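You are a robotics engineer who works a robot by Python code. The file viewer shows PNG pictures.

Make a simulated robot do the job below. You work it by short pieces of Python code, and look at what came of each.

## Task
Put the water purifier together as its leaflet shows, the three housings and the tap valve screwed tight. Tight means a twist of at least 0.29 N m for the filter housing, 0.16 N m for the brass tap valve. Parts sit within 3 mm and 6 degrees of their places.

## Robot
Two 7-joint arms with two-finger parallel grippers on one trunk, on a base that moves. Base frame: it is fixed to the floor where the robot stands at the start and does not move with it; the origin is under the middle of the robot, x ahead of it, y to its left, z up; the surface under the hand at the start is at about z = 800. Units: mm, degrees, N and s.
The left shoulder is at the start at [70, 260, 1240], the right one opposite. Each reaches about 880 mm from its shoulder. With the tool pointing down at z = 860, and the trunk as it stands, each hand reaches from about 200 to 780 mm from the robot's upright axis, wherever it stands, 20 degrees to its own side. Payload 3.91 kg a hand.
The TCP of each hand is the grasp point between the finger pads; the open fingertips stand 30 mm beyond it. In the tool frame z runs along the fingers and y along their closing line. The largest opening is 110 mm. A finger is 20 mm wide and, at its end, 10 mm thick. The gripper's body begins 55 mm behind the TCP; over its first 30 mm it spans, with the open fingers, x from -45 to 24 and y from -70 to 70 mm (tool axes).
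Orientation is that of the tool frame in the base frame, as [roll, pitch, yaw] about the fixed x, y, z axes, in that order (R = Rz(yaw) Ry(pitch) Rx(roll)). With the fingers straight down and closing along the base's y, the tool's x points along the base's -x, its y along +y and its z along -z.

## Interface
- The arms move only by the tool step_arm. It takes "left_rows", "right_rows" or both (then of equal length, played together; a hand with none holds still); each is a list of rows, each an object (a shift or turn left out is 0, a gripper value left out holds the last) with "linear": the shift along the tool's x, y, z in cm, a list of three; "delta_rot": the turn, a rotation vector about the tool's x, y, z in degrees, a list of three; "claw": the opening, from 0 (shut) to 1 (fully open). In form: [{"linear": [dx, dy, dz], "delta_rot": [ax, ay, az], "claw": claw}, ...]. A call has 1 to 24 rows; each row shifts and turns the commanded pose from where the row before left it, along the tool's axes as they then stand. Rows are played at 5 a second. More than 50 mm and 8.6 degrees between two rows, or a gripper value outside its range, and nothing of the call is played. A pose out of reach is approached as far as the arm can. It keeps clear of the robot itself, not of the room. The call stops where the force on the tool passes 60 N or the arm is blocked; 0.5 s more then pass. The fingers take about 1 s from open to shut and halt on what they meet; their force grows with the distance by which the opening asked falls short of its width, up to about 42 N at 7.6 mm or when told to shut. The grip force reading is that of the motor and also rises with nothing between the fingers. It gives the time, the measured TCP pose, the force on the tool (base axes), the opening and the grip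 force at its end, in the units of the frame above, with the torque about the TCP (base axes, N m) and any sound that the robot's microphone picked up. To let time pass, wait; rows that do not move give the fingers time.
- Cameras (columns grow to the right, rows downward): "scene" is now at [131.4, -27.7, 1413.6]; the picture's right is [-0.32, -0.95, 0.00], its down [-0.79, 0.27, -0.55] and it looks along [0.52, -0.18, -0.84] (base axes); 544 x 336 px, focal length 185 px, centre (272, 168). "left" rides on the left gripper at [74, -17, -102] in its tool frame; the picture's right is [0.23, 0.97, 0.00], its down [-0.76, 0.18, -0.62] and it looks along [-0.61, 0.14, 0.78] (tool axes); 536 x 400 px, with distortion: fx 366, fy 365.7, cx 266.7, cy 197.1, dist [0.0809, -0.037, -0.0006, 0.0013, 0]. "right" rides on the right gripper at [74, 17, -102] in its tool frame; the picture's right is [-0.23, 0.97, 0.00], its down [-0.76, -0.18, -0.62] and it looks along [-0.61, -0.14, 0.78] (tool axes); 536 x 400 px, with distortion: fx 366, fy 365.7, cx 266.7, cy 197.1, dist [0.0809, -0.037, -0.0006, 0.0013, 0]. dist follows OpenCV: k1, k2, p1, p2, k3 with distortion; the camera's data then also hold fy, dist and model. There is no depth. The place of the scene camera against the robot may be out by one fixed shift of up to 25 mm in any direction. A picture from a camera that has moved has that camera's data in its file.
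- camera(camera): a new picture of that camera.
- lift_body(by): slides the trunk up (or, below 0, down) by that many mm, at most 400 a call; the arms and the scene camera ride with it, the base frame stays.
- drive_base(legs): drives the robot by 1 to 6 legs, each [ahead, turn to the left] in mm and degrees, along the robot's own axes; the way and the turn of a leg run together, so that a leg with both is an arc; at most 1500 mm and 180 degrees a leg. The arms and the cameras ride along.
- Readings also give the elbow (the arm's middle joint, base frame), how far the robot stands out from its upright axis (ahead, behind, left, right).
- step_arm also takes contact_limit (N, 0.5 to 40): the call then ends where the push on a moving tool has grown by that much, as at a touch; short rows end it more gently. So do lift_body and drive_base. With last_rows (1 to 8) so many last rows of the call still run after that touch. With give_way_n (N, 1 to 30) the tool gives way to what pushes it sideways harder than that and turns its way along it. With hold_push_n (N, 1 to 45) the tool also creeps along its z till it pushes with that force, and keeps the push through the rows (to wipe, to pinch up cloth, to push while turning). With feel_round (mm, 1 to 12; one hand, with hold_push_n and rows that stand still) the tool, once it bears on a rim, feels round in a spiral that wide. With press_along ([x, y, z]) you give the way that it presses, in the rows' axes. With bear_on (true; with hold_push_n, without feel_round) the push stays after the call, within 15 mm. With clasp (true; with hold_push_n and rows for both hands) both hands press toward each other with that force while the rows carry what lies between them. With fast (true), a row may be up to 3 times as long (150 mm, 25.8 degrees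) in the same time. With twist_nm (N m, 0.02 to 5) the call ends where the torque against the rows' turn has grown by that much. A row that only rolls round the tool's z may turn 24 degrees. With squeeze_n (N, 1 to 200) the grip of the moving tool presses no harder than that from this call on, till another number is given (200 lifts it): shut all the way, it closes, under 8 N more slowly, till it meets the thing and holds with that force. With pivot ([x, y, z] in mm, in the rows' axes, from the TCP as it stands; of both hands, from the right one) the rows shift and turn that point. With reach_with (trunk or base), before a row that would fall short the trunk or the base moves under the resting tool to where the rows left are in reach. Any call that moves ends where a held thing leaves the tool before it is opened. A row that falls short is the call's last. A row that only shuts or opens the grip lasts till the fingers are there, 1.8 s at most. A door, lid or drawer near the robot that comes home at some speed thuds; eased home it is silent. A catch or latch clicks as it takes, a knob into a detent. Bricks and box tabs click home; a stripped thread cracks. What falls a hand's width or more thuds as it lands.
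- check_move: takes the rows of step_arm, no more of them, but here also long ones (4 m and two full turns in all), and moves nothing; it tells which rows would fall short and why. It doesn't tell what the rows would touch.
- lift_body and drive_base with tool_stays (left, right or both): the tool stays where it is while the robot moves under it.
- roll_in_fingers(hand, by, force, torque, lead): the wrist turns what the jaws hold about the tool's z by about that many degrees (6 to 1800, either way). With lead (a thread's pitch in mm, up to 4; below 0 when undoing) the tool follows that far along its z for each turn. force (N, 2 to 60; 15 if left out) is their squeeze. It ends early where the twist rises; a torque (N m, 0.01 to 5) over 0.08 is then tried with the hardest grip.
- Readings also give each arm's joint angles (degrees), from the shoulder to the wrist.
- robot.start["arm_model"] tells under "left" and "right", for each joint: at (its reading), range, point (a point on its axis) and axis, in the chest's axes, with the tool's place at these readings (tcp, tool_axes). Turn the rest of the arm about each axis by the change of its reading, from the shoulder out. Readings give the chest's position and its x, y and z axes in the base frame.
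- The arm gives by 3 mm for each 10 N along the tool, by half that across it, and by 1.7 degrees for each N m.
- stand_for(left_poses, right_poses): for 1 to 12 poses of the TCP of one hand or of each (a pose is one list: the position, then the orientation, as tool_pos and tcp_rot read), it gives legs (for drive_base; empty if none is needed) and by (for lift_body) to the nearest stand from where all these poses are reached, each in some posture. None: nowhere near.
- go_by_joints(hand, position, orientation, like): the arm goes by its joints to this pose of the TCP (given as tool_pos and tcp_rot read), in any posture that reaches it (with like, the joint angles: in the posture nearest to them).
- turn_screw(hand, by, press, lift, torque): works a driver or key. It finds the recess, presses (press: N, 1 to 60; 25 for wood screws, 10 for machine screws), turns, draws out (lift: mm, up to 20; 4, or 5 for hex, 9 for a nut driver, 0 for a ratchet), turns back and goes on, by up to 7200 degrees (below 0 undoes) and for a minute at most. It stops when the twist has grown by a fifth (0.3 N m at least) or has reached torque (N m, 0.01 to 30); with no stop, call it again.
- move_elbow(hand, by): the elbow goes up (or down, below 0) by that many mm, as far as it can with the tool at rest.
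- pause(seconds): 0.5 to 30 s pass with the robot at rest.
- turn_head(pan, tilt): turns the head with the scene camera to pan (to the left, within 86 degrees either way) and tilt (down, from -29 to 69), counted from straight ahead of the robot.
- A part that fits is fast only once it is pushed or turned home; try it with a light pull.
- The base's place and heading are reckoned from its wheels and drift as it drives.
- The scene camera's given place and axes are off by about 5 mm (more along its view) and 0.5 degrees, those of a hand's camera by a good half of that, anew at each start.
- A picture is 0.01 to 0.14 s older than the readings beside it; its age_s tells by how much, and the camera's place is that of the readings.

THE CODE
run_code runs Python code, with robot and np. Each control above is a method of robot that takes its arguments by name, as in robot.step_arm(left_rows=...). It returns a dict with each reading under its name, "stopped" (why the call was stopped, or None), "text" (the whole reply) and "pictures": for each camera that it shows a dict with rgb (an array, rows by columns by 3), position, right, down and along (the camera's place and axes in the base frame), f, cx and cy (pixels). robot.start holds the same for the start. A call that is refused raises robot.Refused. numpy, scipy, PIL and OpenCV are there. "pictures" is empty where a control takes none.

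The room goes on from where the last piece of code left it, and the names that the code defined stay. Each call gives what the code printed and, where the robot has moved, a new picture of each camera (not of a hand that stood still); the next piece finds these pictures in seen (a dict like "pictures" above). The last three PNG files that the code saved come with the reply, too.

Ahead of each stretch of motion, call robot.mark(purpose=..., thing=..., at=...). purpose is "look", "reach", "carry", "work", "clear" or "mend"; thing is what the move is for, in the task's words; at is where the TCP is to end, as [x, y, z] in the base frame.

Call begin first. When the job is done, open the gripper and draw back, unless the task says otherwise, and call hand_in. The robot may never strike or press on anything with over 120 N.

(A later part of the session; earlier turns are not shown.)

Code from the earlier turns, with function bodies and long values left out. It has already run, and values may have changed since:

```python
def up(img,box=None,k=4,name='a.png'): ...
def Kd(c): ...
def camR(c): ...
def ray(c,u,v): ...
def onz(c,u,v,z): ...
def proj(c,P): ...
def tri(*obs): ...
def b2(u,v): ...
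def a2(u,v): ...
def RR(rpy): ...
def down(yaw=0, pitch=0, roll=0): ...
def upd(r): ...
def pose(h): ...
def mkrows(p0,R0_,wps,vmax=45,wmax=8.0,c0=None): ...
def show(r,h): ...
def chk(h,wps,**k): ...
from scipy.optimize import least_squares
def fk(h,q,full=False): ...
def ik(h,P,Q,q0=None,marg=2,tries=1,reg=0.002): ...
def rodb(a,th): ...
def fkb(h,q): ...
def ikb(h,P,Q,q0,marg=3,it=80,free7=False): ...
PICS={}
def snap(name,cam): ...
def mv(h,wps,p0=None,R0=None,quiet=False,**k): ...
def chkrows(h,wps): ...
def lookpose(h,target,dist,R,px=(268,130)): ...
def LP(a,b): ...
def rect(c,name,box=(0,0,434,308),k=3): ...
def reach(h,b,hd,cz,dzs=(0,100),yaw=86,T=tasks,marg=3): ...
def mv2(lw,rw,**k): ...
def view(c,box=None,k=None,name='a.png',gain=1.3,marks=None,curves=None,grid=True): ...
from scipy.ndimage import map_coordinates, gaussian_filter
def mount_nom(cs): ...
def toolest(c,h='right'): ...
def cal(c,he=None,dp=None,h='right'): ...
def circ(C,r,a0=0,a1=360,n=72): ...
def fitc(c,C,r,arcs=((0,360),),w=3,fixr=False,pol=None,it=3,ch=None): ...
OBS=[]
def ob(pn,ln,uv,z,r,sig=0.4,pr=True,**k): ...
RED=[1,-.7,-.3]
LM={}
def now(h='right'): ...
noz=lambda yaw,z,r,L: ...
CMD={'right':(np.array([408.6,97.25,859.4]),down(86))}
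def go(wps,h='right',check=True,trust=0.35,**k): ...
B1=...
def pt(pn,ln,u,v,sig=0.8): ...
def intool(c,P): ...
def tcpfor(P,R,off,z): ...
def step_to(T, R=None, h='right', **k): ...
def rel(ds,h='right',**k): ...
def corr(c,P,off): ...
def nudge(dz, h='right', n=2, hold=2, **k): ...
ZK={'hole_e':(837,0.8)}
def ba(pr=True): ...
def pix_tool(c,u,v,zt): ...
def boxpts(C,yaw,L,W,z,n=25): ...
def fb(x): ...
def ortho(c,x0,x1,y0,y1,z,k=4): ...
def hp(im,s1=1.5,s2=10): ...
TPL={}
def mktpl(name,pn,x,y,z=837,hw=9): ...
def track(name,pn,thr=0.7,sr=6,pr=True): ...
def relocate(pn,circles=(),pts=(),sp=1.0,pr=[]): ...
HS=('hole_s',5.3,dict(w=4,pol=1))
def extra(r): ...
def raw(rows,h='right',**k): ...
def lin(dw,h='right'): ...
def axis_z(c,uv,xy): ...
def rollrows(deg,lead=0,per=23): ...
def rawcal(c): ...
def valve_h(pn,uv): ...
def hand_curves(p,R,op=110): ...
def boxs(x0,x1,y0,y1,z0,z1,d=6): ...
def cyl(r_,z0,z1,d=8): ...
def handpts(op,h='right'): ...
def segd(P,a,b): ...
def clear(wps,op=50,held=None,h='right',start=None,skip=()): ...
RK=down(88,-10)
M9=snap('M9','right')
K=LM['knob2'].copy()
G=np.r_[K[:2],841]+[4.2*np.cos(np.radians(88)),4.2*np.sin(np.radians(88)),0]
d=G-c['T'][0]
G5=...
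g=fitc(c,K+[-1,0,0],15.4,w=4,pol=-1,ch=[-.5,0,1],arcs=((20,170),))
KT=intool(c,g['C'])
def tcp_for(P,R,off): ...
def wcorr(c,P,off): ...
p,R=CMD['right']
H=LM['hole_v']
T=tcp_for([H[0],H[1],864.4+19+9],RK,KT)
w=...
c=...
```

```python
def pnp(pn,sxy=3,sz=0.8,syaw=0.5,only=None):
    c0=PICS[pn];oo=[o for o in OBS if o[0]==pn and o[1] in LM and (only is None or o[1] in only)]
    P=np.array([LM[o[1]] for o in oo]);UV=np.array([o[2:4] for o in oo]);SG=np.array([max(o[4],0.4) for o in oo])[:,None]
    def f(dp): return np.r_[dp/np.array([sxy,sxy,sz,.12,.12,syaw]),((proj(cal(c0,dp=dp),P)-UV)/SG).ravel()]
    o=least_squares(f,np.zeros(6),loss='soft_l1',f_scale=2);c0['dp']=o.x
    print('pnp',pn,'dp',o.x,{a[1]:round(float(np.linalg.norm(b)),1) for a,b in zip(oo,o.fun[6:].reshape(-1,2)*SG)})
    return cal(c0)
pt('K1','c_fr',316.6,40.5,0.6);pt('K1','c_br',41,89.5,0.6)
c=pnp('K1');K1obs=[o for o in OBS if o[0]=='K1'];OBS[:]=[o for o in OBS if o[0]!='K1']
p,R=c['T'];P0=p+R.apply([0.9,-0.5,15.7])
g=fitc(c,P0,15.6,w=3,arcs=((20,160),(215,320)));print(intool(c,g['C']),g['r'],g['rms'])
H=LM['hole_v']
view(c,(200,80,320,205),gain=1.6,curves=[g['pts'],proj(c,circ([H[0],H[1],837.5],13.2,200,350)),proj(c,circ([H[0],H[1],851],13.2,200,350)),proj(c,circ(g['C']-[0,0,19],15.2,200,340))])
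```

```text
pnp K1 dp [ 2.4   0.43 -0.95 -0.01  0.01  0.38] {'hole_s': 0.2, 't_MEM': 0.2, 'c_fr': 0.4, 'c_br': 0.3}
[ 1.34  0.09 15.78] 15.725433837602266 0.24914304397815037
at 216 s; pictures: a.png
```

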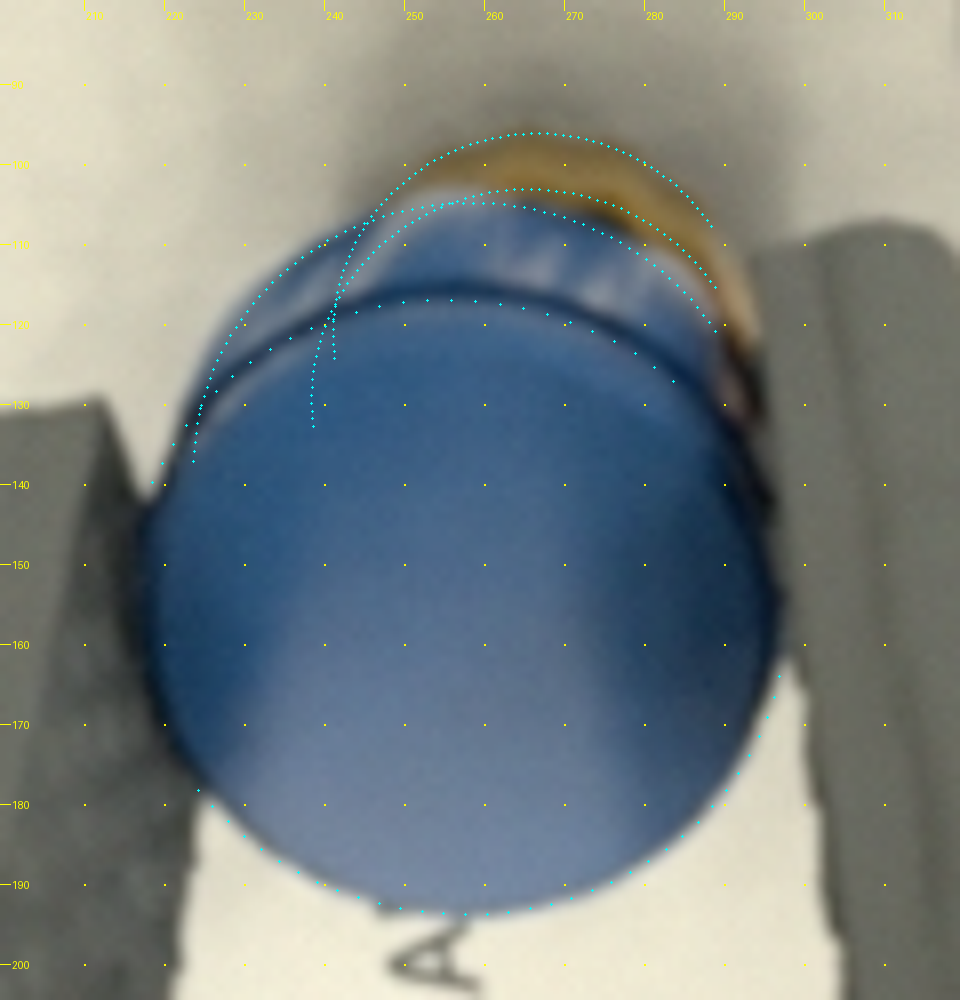

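```python
KT=np.array([1.3,-0.2,15.8])
def reloc(pn,circles=(),**k):
    c=snap(pn,'right');fs=[]
    c['dp']=np.r_[PLDP[:2],0,0,0,0]
    for ln,r_,kw in circles: fs.append(ob(pn,ln,LM[ln],LM[ln][2],r_,pr=False,**kw))
    for t in TPL: track(t,pn,pr=False)
    c=pnp(pn,**k);PICS[pn]['obs']=[o for o in OBS if o[0]==pn];OBS[:]=[o for o in OBS if o[0]!=pn]
    return c,fs
PLDP=np.array([2.4,0.4])
d=wcorr(c,H,KT);print(d)
r=rel([dict(d=d+[0,0,-3.5],n=2),dict(n=3)],trust=0)
c,fs=reloc('K2',[HS]);print(c['T'][0],wcorr(c,H,KT))
```

```text
[-1.66  2.96  0.  ]
t 216.8 stop: None | right pos [462.7, -455.2, 905.0] rot [179.9, -10.2, -92.3] F [-0.2, -1.3, -0.4] M [0.0, -0.03, 0.02] open 32.6 gf 42.6 J [100.4, 87.4, -131.6, 113.0, -68.3, -18.2, 47.0]
   err [ 1.57 -0.36 -0.09] [-0.01  0.09 -0.04]
pnp K2 dp [ 1.07  0.15 -0.14 -0.01 -0.01  0.27] {'hole_s': 0.1, 't_MEM': 0.1}
[ 464.2  -455.78  904.08] [-0.36  0.37  0.  ]
at 217 s; pictures: scene
```

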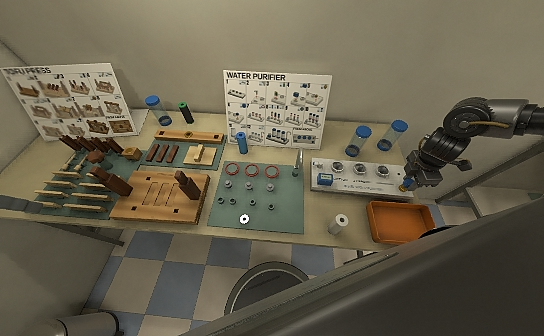

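```python
robot.mark(purpose='work',thing='blue knob',at=[463,-455,886])
d=wcorr(c,H,KT)*0.7
r=rel([dict(d=d+[0,0,-1],n=1),dict(d=[0,0,-21],v=2)],contact_limit=8,trust=0)
c,fs=reloc('K3',[HS]);print(c['T'][0],wcorr(c,H,KT))
```

```text
t 219.9 stop: stopped in row 12 (right hand): the force on the tool changed by as much as was asked; the commanded pose now lies on the row's line, as far along as the tool got | right pos [463.1, -456.1, 886.8] rot [180.0, -10.3, -92.3] F [0.2, -0.5, 0.1] M [-0.02, 0.02, -0.01] open 32.6 gf 42.2 J [95.7, 86.0, -130.7, 111.6, -64.4, -18.9, 46.4]
    ['heard: snap', "stopped in row 12 (right hand): the force on the tool changed by as much as was asked; the commanded pose now lies on the row's line, as far along as the tool got"]
pnp K3 dp [ 1.67  0.07 -0.2   0.   -0.    0.41] {'hole_s': 0.2, 't_MEM': 0.3, 't_NE': 0.5}
[ 463.91 -456.17  885.89] [-0.1   0.79  0.  ]
at 220 s; pictures: scene, right
```

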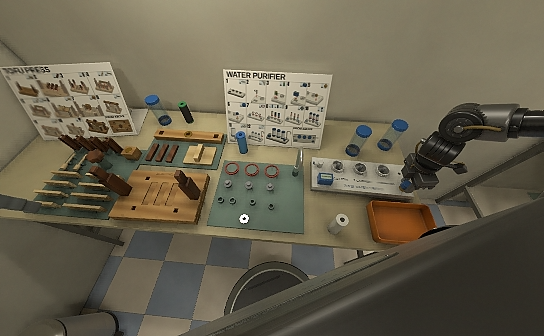

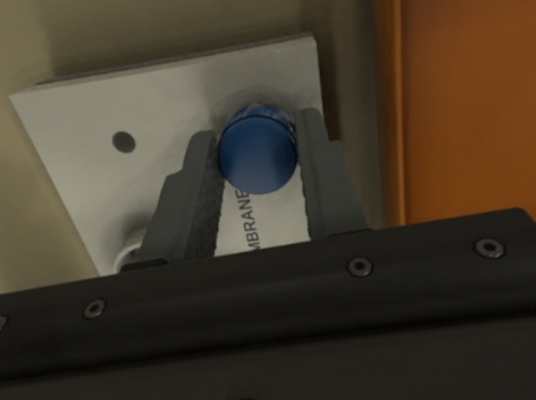

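```python
r=nudge(-3.5);print(now()[0])
r=nudge(4.8);print(now()[0])
```

```text
t 220.8 stop: None | right pos [463.0, -456.1, 886.8] rot [180.0, -10.3, -92.2] F [-0.7, -1.0, 11.7] M [-0.06, 0.04, -0.01] open 32.6 gf 41.8 J [95.5, 85.9, -130.7, 111.3, -64.1, -18.9, 46.2]
[ 462.13 -456.17  886.08]
t 221.7 stop: None | right pos [463.1, -456.2, 886.8] rot [179.9, -10.1, -92.2] F [-1.3, 0.8, -2.2] M [-0.03, 0.02, -0.01] open 32.6 gf 42.1 J [95.6, 86.1, -130.4, 111.6, -64.5, -18.9, 46.4]
[ 462.2  -456.21  886.14]
at 222 s; pictures: scene
```

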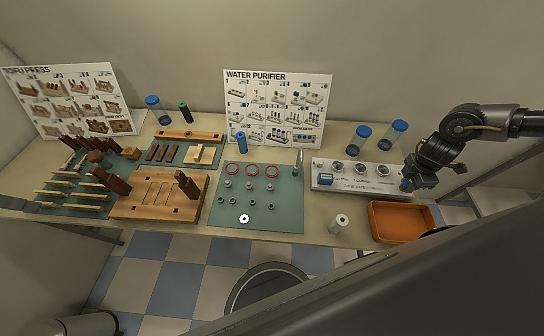

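```python
def ringcurves(c,C,zs): return [proj(c,circ([C[0],C[1],z],r_,n=90)) for z,r_ in zs]
for pn,ln,box,nm in [('M4','ring1',(0,125,130,240),'a.png'),('M3','ring2',(0,105,115,220),'b.png'),('B1','neck1',(85,20,195,130),'c.png')]:
    c=cal(PICS[pn])
    if ln=='neck1':
        C=onz(c,137.65,81.35,851);print(C);cv=ringcurves(c,C,[(851,23.6),(837,23.6)])
    else: C=LM[ln];cv=ringcurves(c,C,[(817,29.3),(804.5,28)])
    view(c,box,name=nm,gain=2.2 if ln!='neck1' else 1.1,curves=cv)
```

```text
[ 551.97 -228.49  851.  ]
at 222 s; pictures: a.png, b.png, c.png
```

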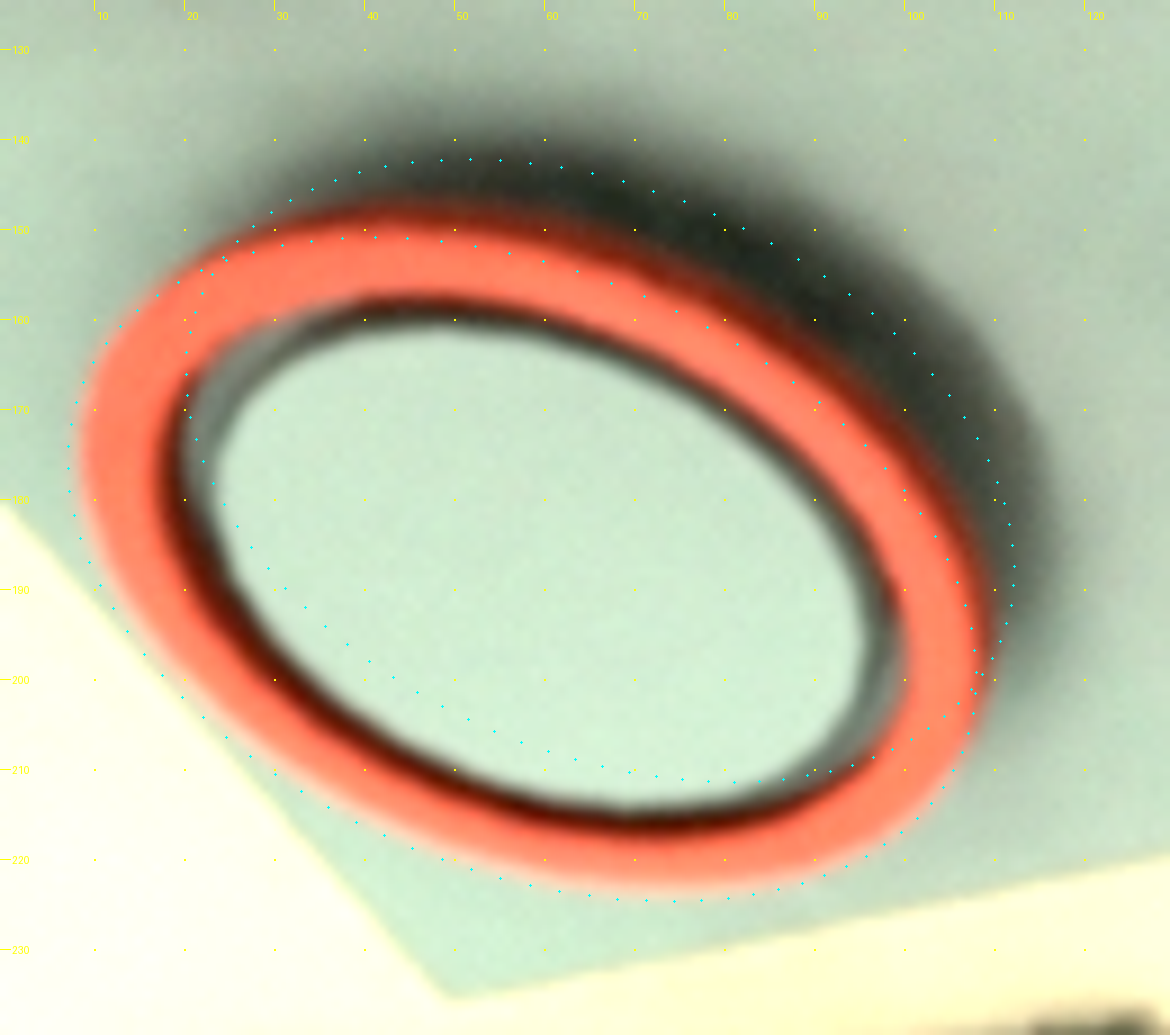

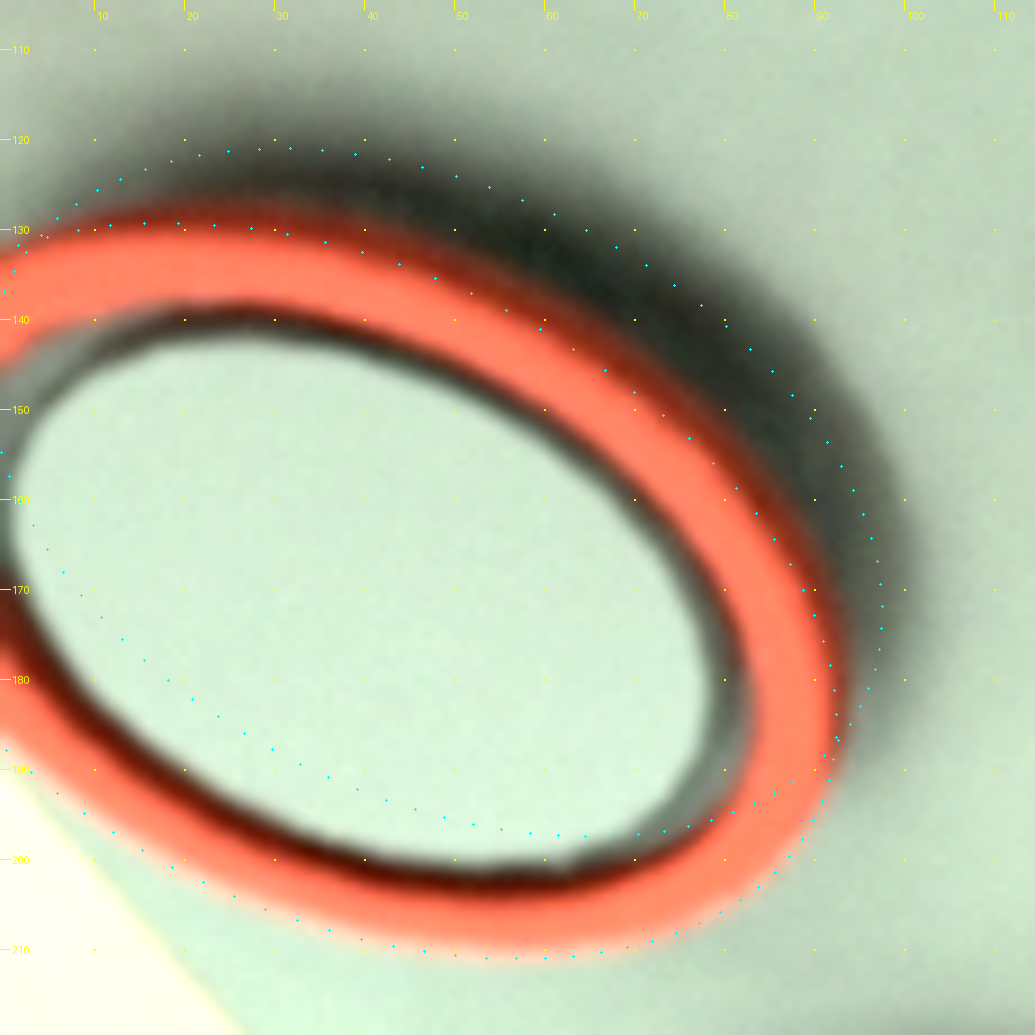

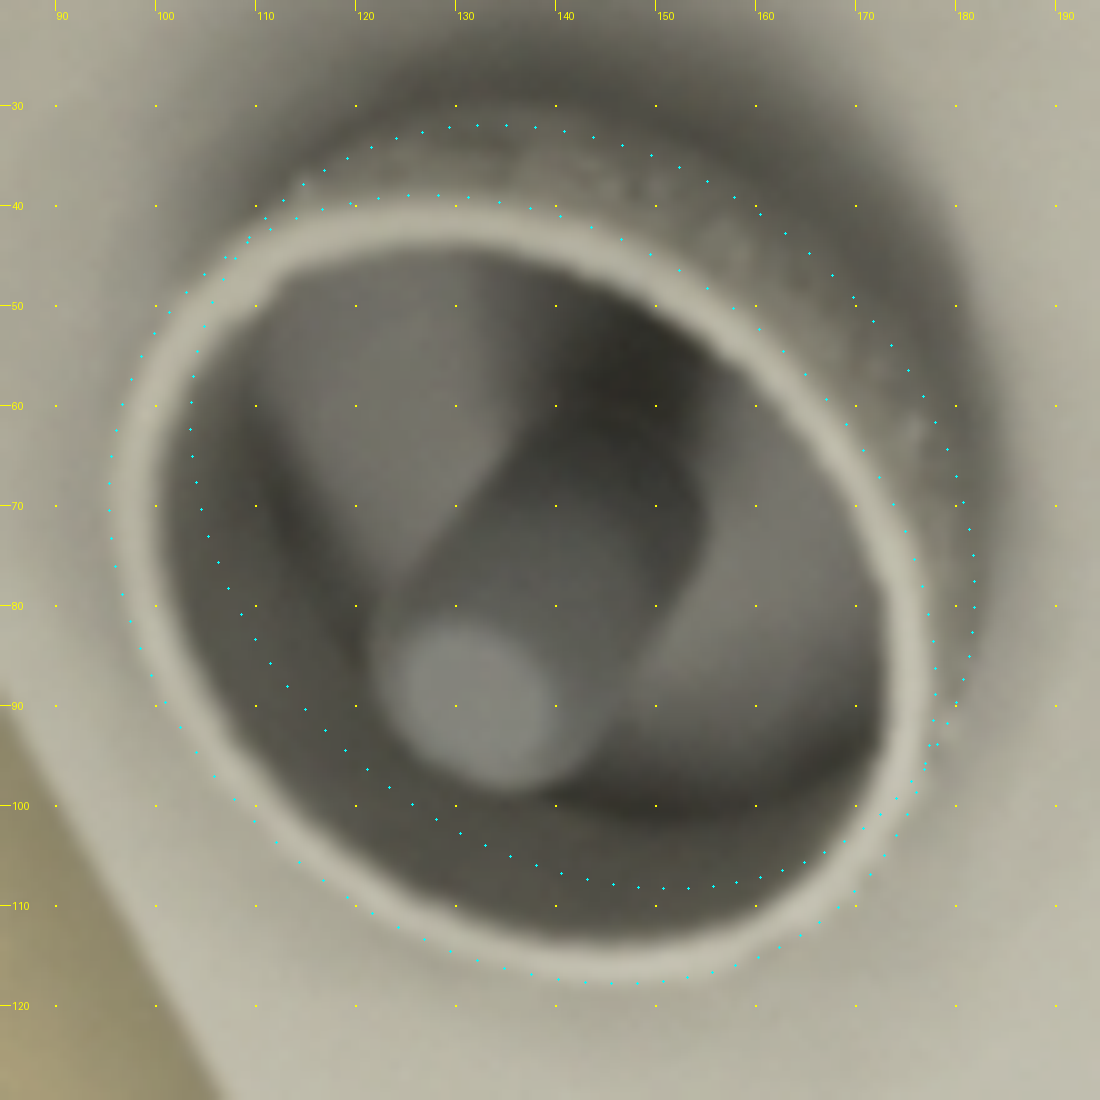

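```python
def ring_edges(c,C,Rm=26.6,rm=2.6,arcs=((0,360),),w=3):
    im=c['rgb'].astype(float);red=gaussian_filter((im[...,0]-im[...,1])/(im[...,0]+im[...,1]+12),0.5)
    ang=np.radians(np.concatenate([np.arange(a,b,5.) for a,b in arcs]));out=[]
    for sg in(1,-1):
        uv,nr=ring_sil(c,C,Rm,rm,ang,sg)
        ts=np.arange(-w,w+.01,.125);X=uv[:,None]+nr[:,None]*ts[None,:,None]
        V=map_coordinates(red,[X[...,1],X[...,0]],order=1,mode='nearest')
        for i in range(len(ang)):
            hi,lo=V[i,:4].mean(),V[i,-4:].mean()
            if hi<0.2 or lo>0.05 or not(4<uv[i,0]<531 and 4<uv[i,1]<290): continue
            j=np.argmax(V[i]<(hi+lo)/2);out.append((ang[i],sg,*X[i,j]))
    return np.array(out)
def ring_sil(c,C,Rm,rm,ang,sg):
    D=np.c_[np.cos(ang),np.sin(ang),0*ang];Tg=np.c_[-D[:,1],D[:,0],0*ang];P=np.array(C)+Rm*D
    v=P-c['position'];N=np.cross(v,Tg);N/=np.linalg.norm(N,axis=1)[:,None];N*=(np.sign((N*D).sum(1))*sg)[:,None]
    Q=P+rm*N;uv=proj(c,Q);tg=proj(c,Q+.1*Tg)-uv;nr=np.c_[tg[:,1],-tg[:,0]];nr/=np.linalg.norm(nr,axis=1)[:,None]
    nr*=np.sign(((proj(c,Q+.1*N)-uv)*nr).sum(1))[:,None];return uv,nr
def fit_ring(cs,C,Rm=26.6,rm=2.6,free=(0,1,2,3,4),arcs=((0,360),)):
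    x=np.r_[C,Rm,rm].astype(float);free=list(free)
    for it in range(3):
        E=[ring_edges(c,x[:3],x[3],x[4],arcs) for c in cs]
        def f(y):
            z=x.copy();z[free]=y;res=[]
            for c,e in zip(cs,E):
                if len(e)==0: continue
                uv,nr=ring_sil(c,z[:3],z[3],z[4],e[:,0],e[:,1]);res.append(((uv-e[:,2:])*nr).sum(1))
            return np.concatenate(res)
        o=least_squares(f,x[free],loss='cauchy',f_scale=.5);x[free]=o.x
    print('ring',x,'n',[len(e) for e in E],'med',np.median(np.abs(o.fun)).round(2));return x
RG={}
for ln,pns in [('ring1',['M2','M4','M5']),('ring2',['M1','M2','M3','G1']),('ring3',['M1','M2','M6','M9','G5'])]:
    RG[ln]=fit_ring([cal(PICS[p]) for p in pns],LM[ln]+[0.5,0.5,-2])
for ln,pns in [('ring1',['M2','M4']),('ring2',['M1','M2','M3']),('ring3',['M2','M6','M9'])]:
    oo=[]
    for p in pns:
        c=cal(PICS[p]);g=fitc(c,RG[ln][:3]+[0,0,2],21.5,w=4,pol=-1,ch=[0,1,0]);oo.append((c,*g['uv']));print(p,g['C'],g['r'],g['rms'])
    print(ln,'boss',tri(*oo))
```

```text
ring [555.21 194.2  815.16  26.35   2.93] n [115, 138, 56] med 0.43
ring [548.76 111.98 815.68  26.45   3.03] n [144, 117, 107, 70] med 0.49
ring [543.26  30.19 815.18  26.69   2.86] n [59, 68, 127, 81, 61] med 0.37
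M2 [554.33 193.53 817.16] 21.081193948626485 0.1231613928873708
M4 [553.91 193.37 817.16] 20.892267812719837 0.13329838074008418
ring1 boss (array([554.5 , 193.74, 816.67]), [0.1, 0.1])
M1 [548.58 111.52 817.68] 20.941916521290818 0.1217815283026354
M2 [548.27 111.63 817.68] 20.807092510058684 0.12935962828739817
M3 [547.52 111.6  817.68] 20.732422915632903 0.1256372905331668
ring2 boss (array([548.9 , 112.23, 816.46]), [0.2, 0.2, 0.2])
M2 [543.1   30.39 817.18] 20.836599486041244 0.12085579286078588
M6 [542.8   29.96 817.18] 20.936196328311734 0.12023378213704485
M9 [542.73  29.79 817.18] 20.84077214122238 0.12377723984904557
ring3 boss (array([543.78,  30.46, 816.01]), [0.0, 0.1, 0.1])
at 222 s; pictures: none, as the robot has not moved
```

```python
R175=down(175)
robot.mark(purpose='clear',thing='blue knob',at=[463,-456,920])
p,R=CMD['right']
r=go([dict(c=50,n=2),dict(p=p+[0,0,30],n=1)],trust=0)
robot.mark(purpose='reach',thing='O-ring',at=[543,30,842])
w=[dict(p=[500,-420,950],R=down(120,-4),c=76),dict(p=[572,-315,965],R=R175),dict(n=2)]
if clear(w,76)>10:
    r=go(w,trust=0.5)
    N0=snap('N0','right');c=cal(N0);view(c,(0,0,536,270),k=3,gain=1.2)
```

```text
t 223.4 stop: None | right pos [462.7, -456.1, 918.9] rot [-179.9, -10.0, -91.6] F [0.3, 0.0, 0.0] M [-0.01, 0.03, -0.01] open 50.4 gf 0.2 J [99.3, 89.1, -126.0, 114.9, -72.9, -17.7, 47.3]
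   err [-0.22  0.25  1.05] [ 0.21 -0.02  0.6 ]
clear {}
t 226.4 stop: None | right pos [570.1, -315.9, 965.8] rot [-179.6, -0.1, -4.9] F [0.4, 1.0, -0.3] M [0.01, 0.0, -0.04] open 76.2 gf 0.0 J [98.6, 69.0, -115.7, 106.2, -71.9, -1.9, -28.7]
   err [-1.79 -0.75  0.88] [ 0.34 -0.15  0.23]
at 226 s; pictures: scene, right, a.png
```

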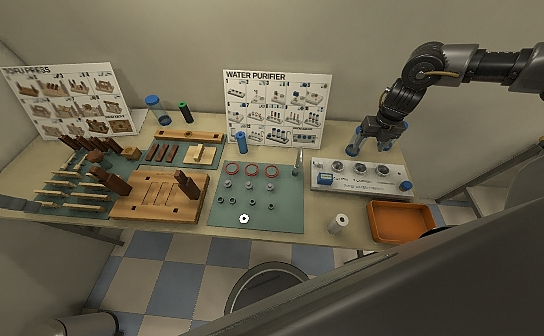

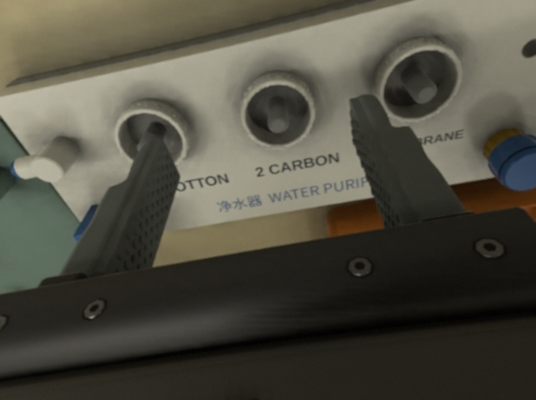

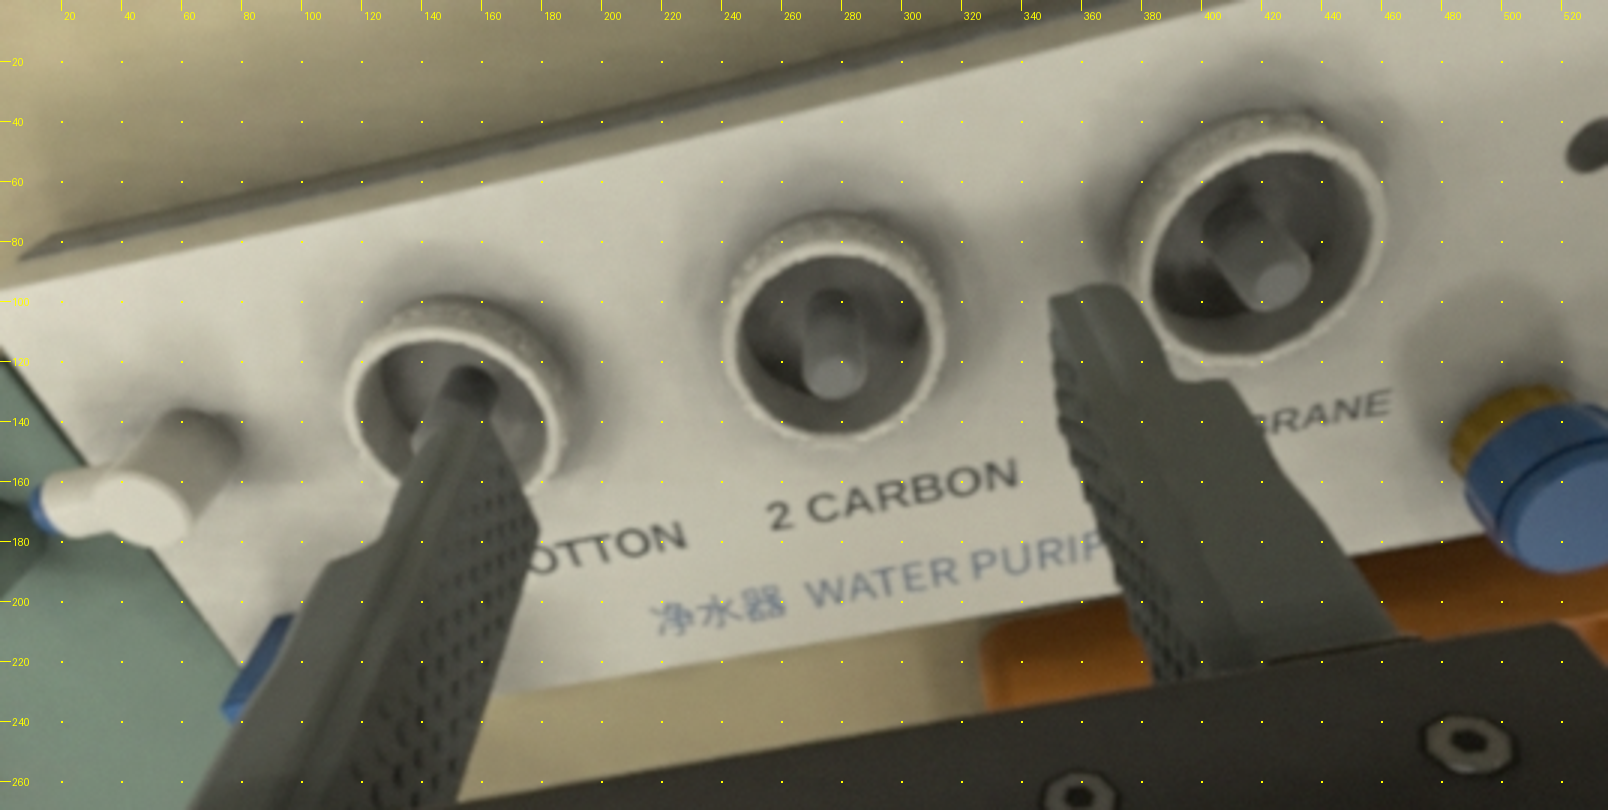

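```python
fN=[ob('N0','n1',(151,139),853,20.7,w=3,pol=1,arcs=((-110,120),)),ob('N0','n2',(277.5,115),853,20.7,w=3,pol=1),ob('N0','n3',(421,85),853,20.7,w=3,pol=1)]
fB=ob('B1','n1',(137.6,81),853,20.7,w=3,pol=1)
print(tri((cal(N0),*fN[0]['uv']),(cal(B1),*fB['uv'])))
for pn in ['B9','B10','B11','B12']: 
    g=fitc(cal(PICS[pn]),fB['C'],20.7,w=4,pol=1,fixr=True);print(pn,g['C'],g['rms'],g['n'])
for t in TPL: track(t,'N0',sr=8)
g=fitc(cal(N0),LM['elbow_in'],9.1,w=5,pol=-1,arcs=((160,380),));print(g['C']-LM['elbow_in'],g['r'])
gp=[fitc(cal(N0),onz(cal(N0),*uv,862),4.6,w=2,pol=-1) for uv in[(277,125.5),(426,95)]]
for x,y in zip(gp,fN[1:]): print(x['r'],axis_z(cal(N0),x['uv'],y['C']))
view(cal(N0),(100,20,480,180),curves=[x['pts'] for x in fN+gp])
```

```text
N0 n1 [ 547.73 -230.27  853.  ] r 20.81 rms 0.12 n 58 [150.66 141.9 ]
N0 n2 [ 539.61 -316.41  853.  ] r 20.69 rms 0.12 n 90 [277.21 116.37]
N0 n3 [ 531.46 -402.54  853.  ] r 20.73 rms 0.13 n 90 [419.11  86.17]
B1 n1 [ 551.05 -229.02  853.  ] r 20.79 rms 0.13 n 90 [137.7   81.34]
(array([ 549.21, -230.85,  856.17]), [1.0, 1.0])
B9 [ 550.9  -228.95  853.  ] 0.2493763521780638 75
B10 [ 551.24 -229.1   853.  ] 0.39508250119314714 63
B11 [ 550.89 -228.93  853.  ] 0.36010829374491676 55
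B12 [ 551.45 -228.76  853.  ] 0.41127247082535345 47
N0 t_T shift [-2.31 -1.25  0.  ] ncc 0.79
N0 t_NE shift [-2.5  0.7  0. ] ncc 0.93
[-1.97 -2.18  0.  ] 9.209115610112493
4.777614598204624 (np.float64(865.8273005725566), np.float64(0.31265689478165687))
4.541232668783843 (np.float64(865.6689960208697), np.float64(0.19472272474570085))
at 226 s; pictures: a.png
```

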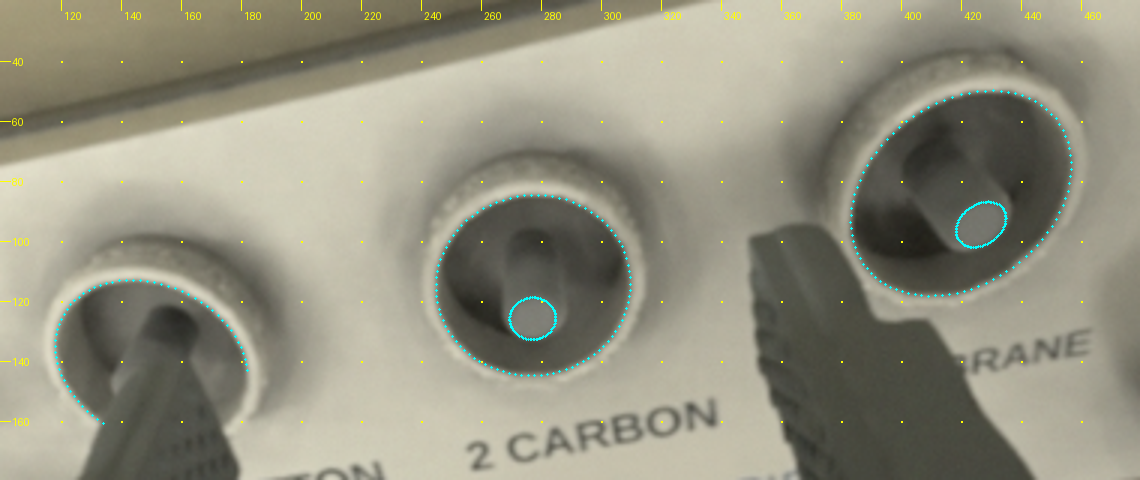

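```python
OBS[:]=[o for o in OBS if o[0]!='N0' and o[1]!='n1']
N0['dp']=np.array([1.8,1.2,0,0,0,0]);c=cal(N0)
for i,g in enumerate(fN): LM['n%d'%(i+1)]=onz(c,*g['uv'],854.5)
print([LM['n%d'%i] for i in(1,2,3)])
TPL_OLD=dict(TPL);TPL.clear()
def mktpl2(name,pn,uv,hw=8):
    P=onz(cal(PICS[pn]),*uv,837);x,y,z=P
    TPL[name]=(hp(ortho(cal(PICS[pn]),x-hw-6,x+hw+6,y-hw-6,y+hw+6,z))[24:-24,24:-24],P,hw);LM[name]=P
for n,uv in [('u_TT',(200,183)),('u_N',(219,179)),('u_2C',(268,169)),('u_RB',(300,164)),('u_ON',(328,158)),('u_ch',(236,204)),('u_WA',(280,196)),('u_PU',(335,187)),('u_NE',(450,136))]: mktpl2(n,'N0',uv)
PLDP=np.array([1.,1.])
def ring_path_to(G): return [dict(p=[612,-170,935]),dict(p=[620,-62,915]),dict(p=[610,max(G[1]-25,15),900]),dict(p=[G[0]+6,G[1]-2,888]),dict(p=[G[0],G[1],880],n=1),dict(p=[G[0],G[1],864],n=2),dict(n=2)]
G=RG['ring3'];w=ring_path_to(G)
if clear(w,76)>10:
    r=go(w,trust=0.5)
    O1=snap('O1','right');c=cal(O1)
    x=fit_ring([c],G[:3],26.5,2.9,free=(0,1,2,4));g=fitc(c,[x[0],x[1],816.4],20.9,w=4,pol=-1,ch=[0,1,0]);print(g['C'],g['r'],intool(c,x[:3]))
    view(c,(130,20,400,240),curves=[g['pts']]+[ring_sil(c,x[:3],x[3],x[4],np.radians(np.arange(0,360,4.)),sg)[0] for sg in(1,-1)])
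```

```text
[array([ 550.18, -229.85,  854.5 ]), array([ 542.12, -315.39,  854.5 ]), array([ 534.02, -400.93,  854.5 ])]
clear {'spout': (17, [580.0, 22.0, 894.0])}
t 229.7 stop: None | right pos [541.2, 31.4, 863.5] rot [-179.7, -0.1, -4.9] F [0.1, -0.5, 0.3] M [-0.02, 0.02, 0.01] open 76.2 gf 0.1 J [82.1, 18.3, -112.1, 87.5, -64.9, -6.6, 4.3]
   err [-2.01  1.88 -0.84] [0.05 0.02 0.08]
ring [541.96  29.15 814.65  26.5    2.88] n [144] med 0.27
[542.07  29.14 816.4 ] 20.778336575917624 [ 0.93  3.05 48.5 ]
at 230 s; pictures: scene, right, a.png
```

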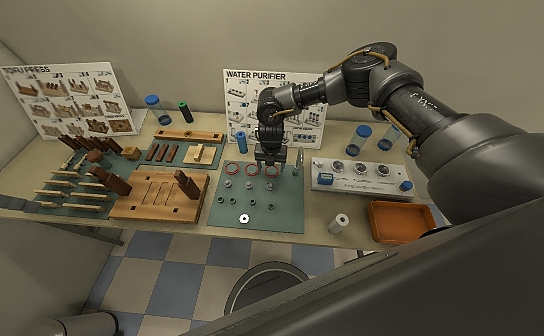

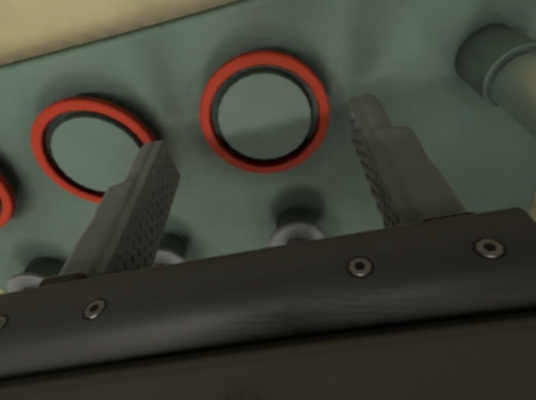

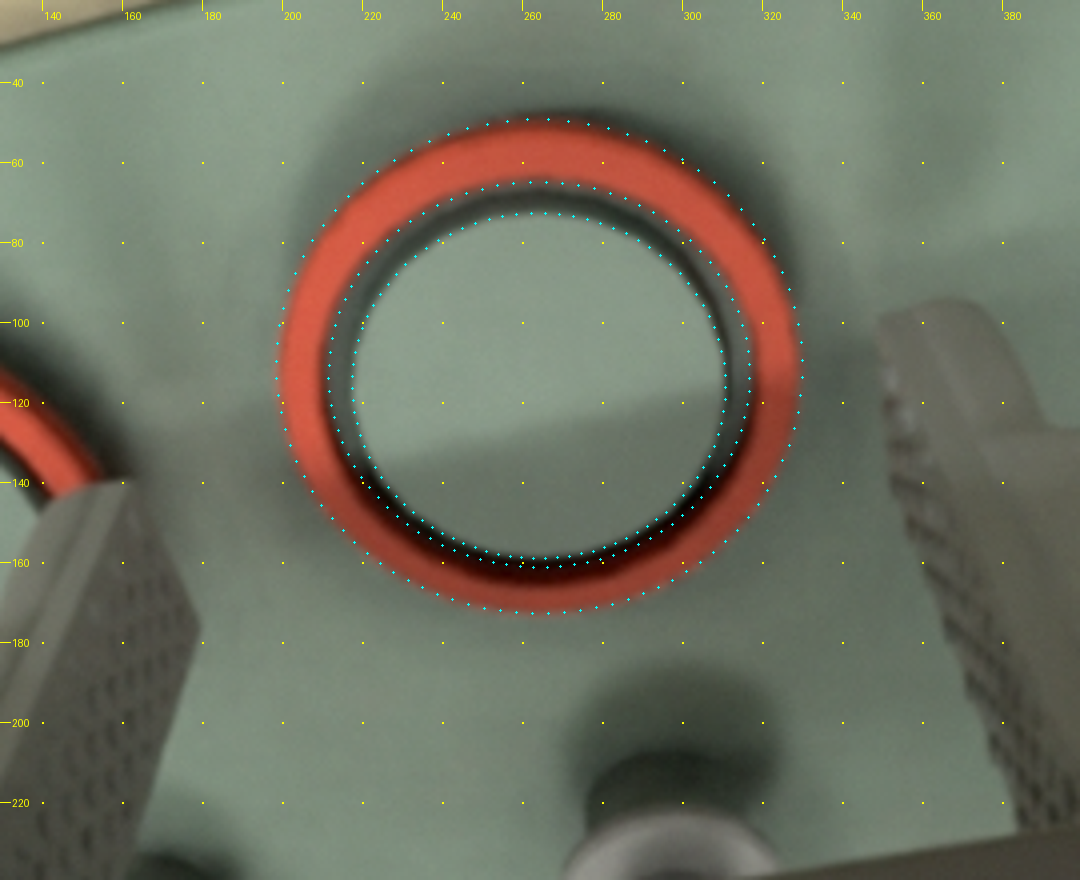

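```python
def grab_ring(c,x,pn):
    e=intool(c,x[:3])-[0,-0.3,26.3];d=c['T'][1].apply(e)
    r=rel([dict(d=[d[0],d[1],-6],n=1,c=70),dict(d=[0,0,d[2]+6],v=8),dict(n=1),dict(c=0,n=1),dict(n=1)],squeeze_n=15,trust=0)
    c=cal(snap(pn,'right'));p,R=c['T']
    x=fit_ring([c],p+R.apply([0,-.3,26.3]),26.5,2.9,free=(0,1,2,4));print('in tool',intool(c,x[:3]))
    view(c,(150,50,380,240),gain=1.6,curves=[ring_sil(c,x[:3],x[3],x[4],np.radians(np.arange(0,360,4.)),sg)[0] for sg in(1,-1)])
    return intool(c,x[:3])
RT=grab_ring(c,x,'O2')
```

```text
t 232.5 stop: None | right pos [543.0, 28.7, 842.0] rot [180.0, 0.0, -4.9] F [0.3, -0.2, -0.1] M [0.03, 0.02, -0.01] open 57.1 gf 12.0 J [79.8, 17.9, -113.0, 84.6, -63.1, -7.3, 2.1]
   err [0.07 0.61 0.33] [-0.21  0.07  0.03]
ring [541.87  28.53 815.38  26.5    2.87] n [137] med 0.28
in tool [-1.12 -0.02 26.32]
at 233 s; pictures: scene, right, a.png
```

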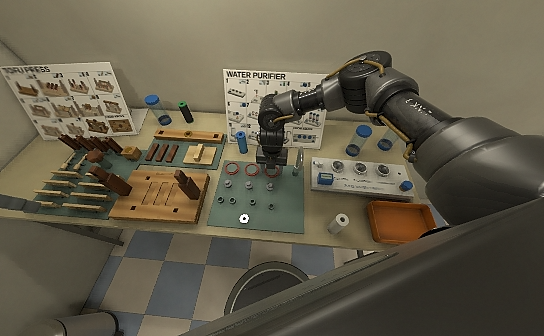

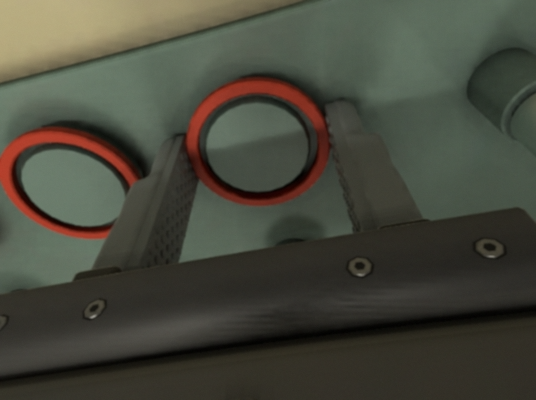

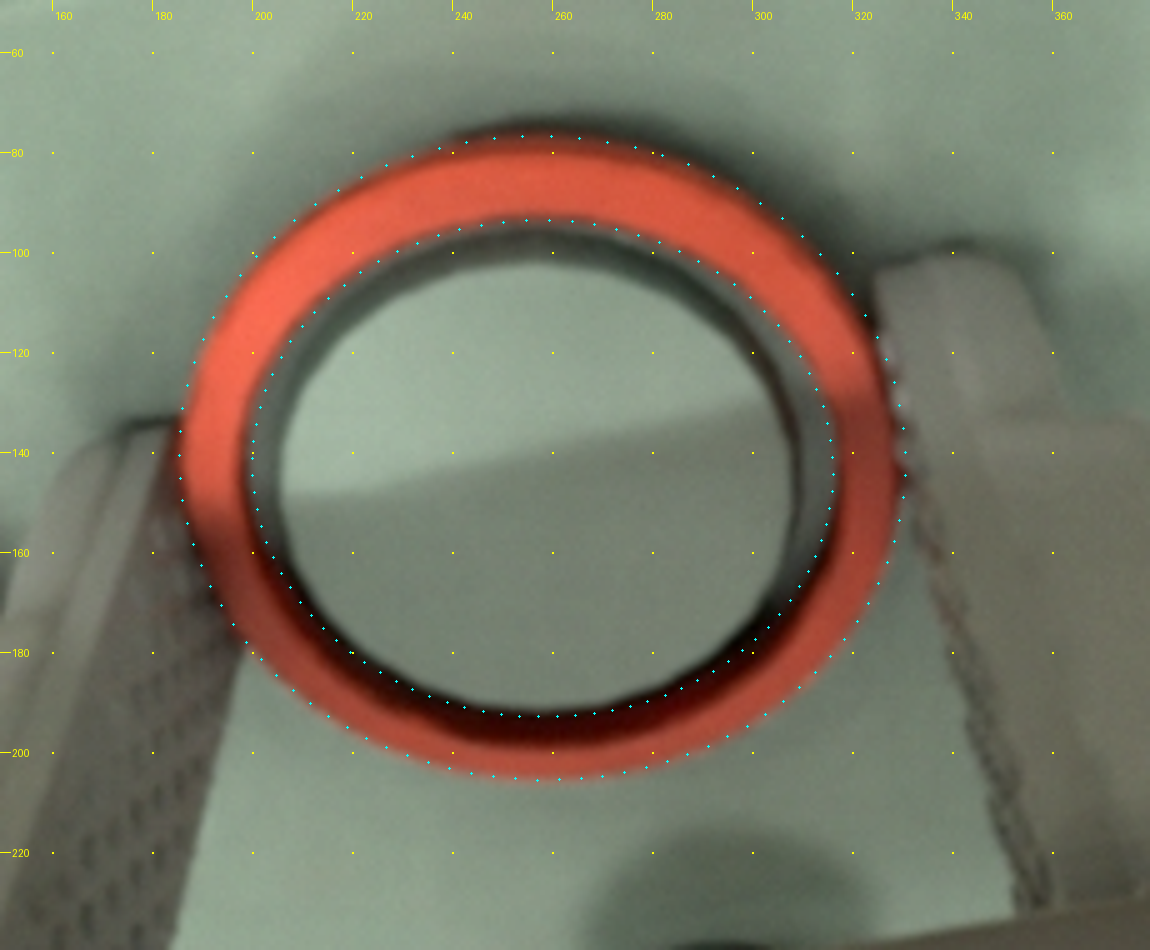

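```python
def ring_to_neck(n,RT,pn):
    p,R=CMD['right'];N=LM[n];T=tcp_for([N[0]-PLDP[0],N[1]-PLDP[1],861.5],R175,RT)
    robot.mark(purpose='carry',thing='O-ring',at=[T[0],T[1],867])
    w=[dict(p=p+[0,0,16],v=8)]
    if p[1]>150: w+=[dict(p=[565,120,885]),dict(p=[590,45,898])]
    elif p[1]>70: w+=[dict(p=[585,50,895])]
    else: w+=[dict(p=[580,27,890])]
    w+=[dict(p=[614,5,905]),dict(p=[622,-62,915]),dict(p=[605,-150,920]),dict(p=T+[8,14,32]),dict(p=T+[0,0,20],n=1),dict(p=T,R=R175,n=3),dict(n=3)]
    if clear(w,58,held=circ(RT,29))>10:
        r=go(w,trust=0.5);return look_neck(n,pn)
def look_neck(n,pn,rt=None):
    c=cal(snap(pn,'right'));p,R=c['T']
    x=fit_ring([c],p+R.apply(RT if rt is None else rt),26.5,2.9,free=(0,1,2,4))
    g=fitc(c,LM[n]-[PLDP[0],PLDP[1],0],20.7,w=5,pol=1,arcs=((100,260),),ch=[0,.5,.5]);g=fitc(c,g['C'],20.7,w=2,pol=1,arcs=((60,300),),ch=[0,.5,.5])
    print('tool',p,'ring in tool',intool(c,x[:3]),'neck',g['C'],g['r'],g['rms'],'d',(g['C']-x[:3]))
    view(c,(150,50,380,240),gain=1.4,curves=[g['pts']]+[ring_sil(c,x[:3],x[3],x[4],np.radians(np.arange(0,360,4.)),sg)[0] for sg in(1,-1)])
    return c,x,g
c,x,g=ring_to_neck('n3',RT,'O3')
```

```text
clear {'spout': (19, [543.0, 28.0, 857.0])}
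t 237.2 stop: None | right pos [534.5, -402.2, 888.7] rot [-179.9, 0.0, -4.8] F [0.0, 0.2, -0.3] M [0.01, -0.03, -0.01] open 57.1 gf 12.4 J [85.7, 78.0, -118.4, 100.3, -57.9, -6.4, -44.2]
   err [-0.01 -0.74  0.95] [0.08 0.02 0.23]
ring [ 533.05 -402.55  862.84   26.5     2.47] n [133] med 0.16
tool [ 534.12 -402.78  888.78] ring in tool [-1.08 -0.11 25.94] neck [ 531.84 -402.35  854.5 ] 20.466415650016963 0.4777936621795184 d [-1.21  0.2  -8.34]
at 237 s; pictures: scene, right, a.png
```

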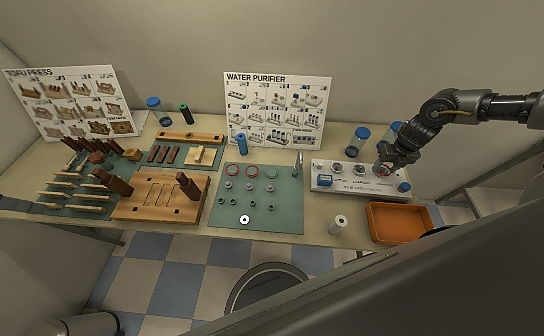

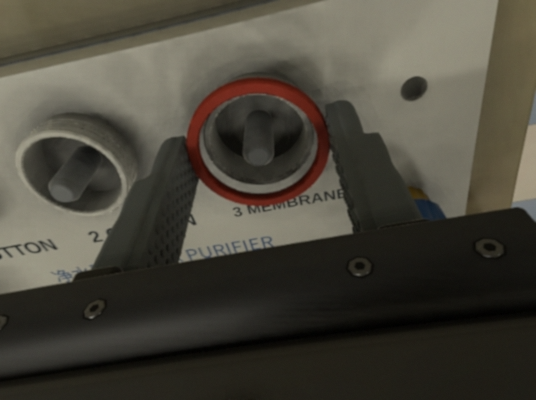

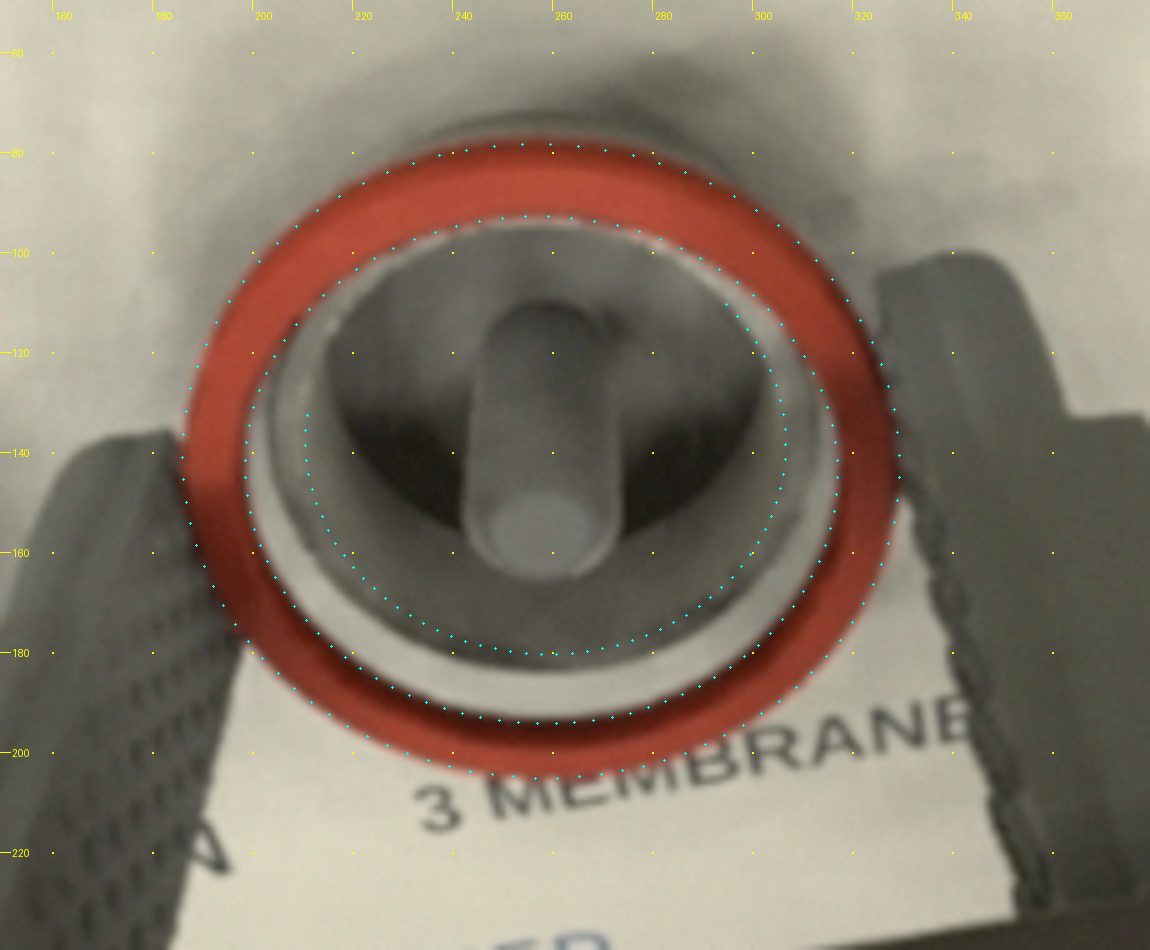

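```python
def neck_fit(c,C0):
    g=fitc(c,C0,23.3,w=4,pol=1,arcs=((85,265),),ch=[0,.5,.5],fixr=True);g2=fitc(c,g['C'],23.3,w=2,pol=1,arcs=((80,270),),ch=[0,.5,.5])
    gp=fitc(c,[*g['C'][:2],865.5],6.0,w=3,pol=-1,arcs=((110,240),),ch=[0,.5,.5],fixr=True)
    print('outer',g['C'],g['rms'],'free',g2['C'],g2['r'],'pin',gp['C'],gp['rms']);return g,gp
g,gp=neck_fit(c,[533.5,-402.3,854.5])
for t in TPL: track(t,'O3')
g2=fitc(c,LM['n2'],20.7,w=5,pol=1,arcs=((-60,150),));print(g2['C']-LM['n2'],g2['r'])
g3=fitc(c,[526,-470,837],5.3,w=6,pol=1);print(g3['C'],g3['r'])
OBS[:]=[o for o in OBS if o[0]!='O3']
print(g['C']-x[:3])
view(c,(190,60,330,200),gain=1.6,curves=[g['pts'],gp['pts'],proj(c,circ([*g['C'][:2],837],23.5,-70,70))])
```

```text
outer [ 532.48 -402.34  854.5 ] 0.12193954775753932 free [ 532.64 -402.38  854.5 ] 23.442513818476968 pin [ 532.68 -402.74  865.5 ] 0.15666201823231835
O3 u_N shift [-2.23 -0.92  0.  ] ncc 0.98
[-2.04 -0.96  0.  ] 20.77472693009874
[ 525.94 -470.78  837.  ] 5.4145755540363485
[-0.57  0.21 -8.34]
at 237 s; pictures: a.png
```

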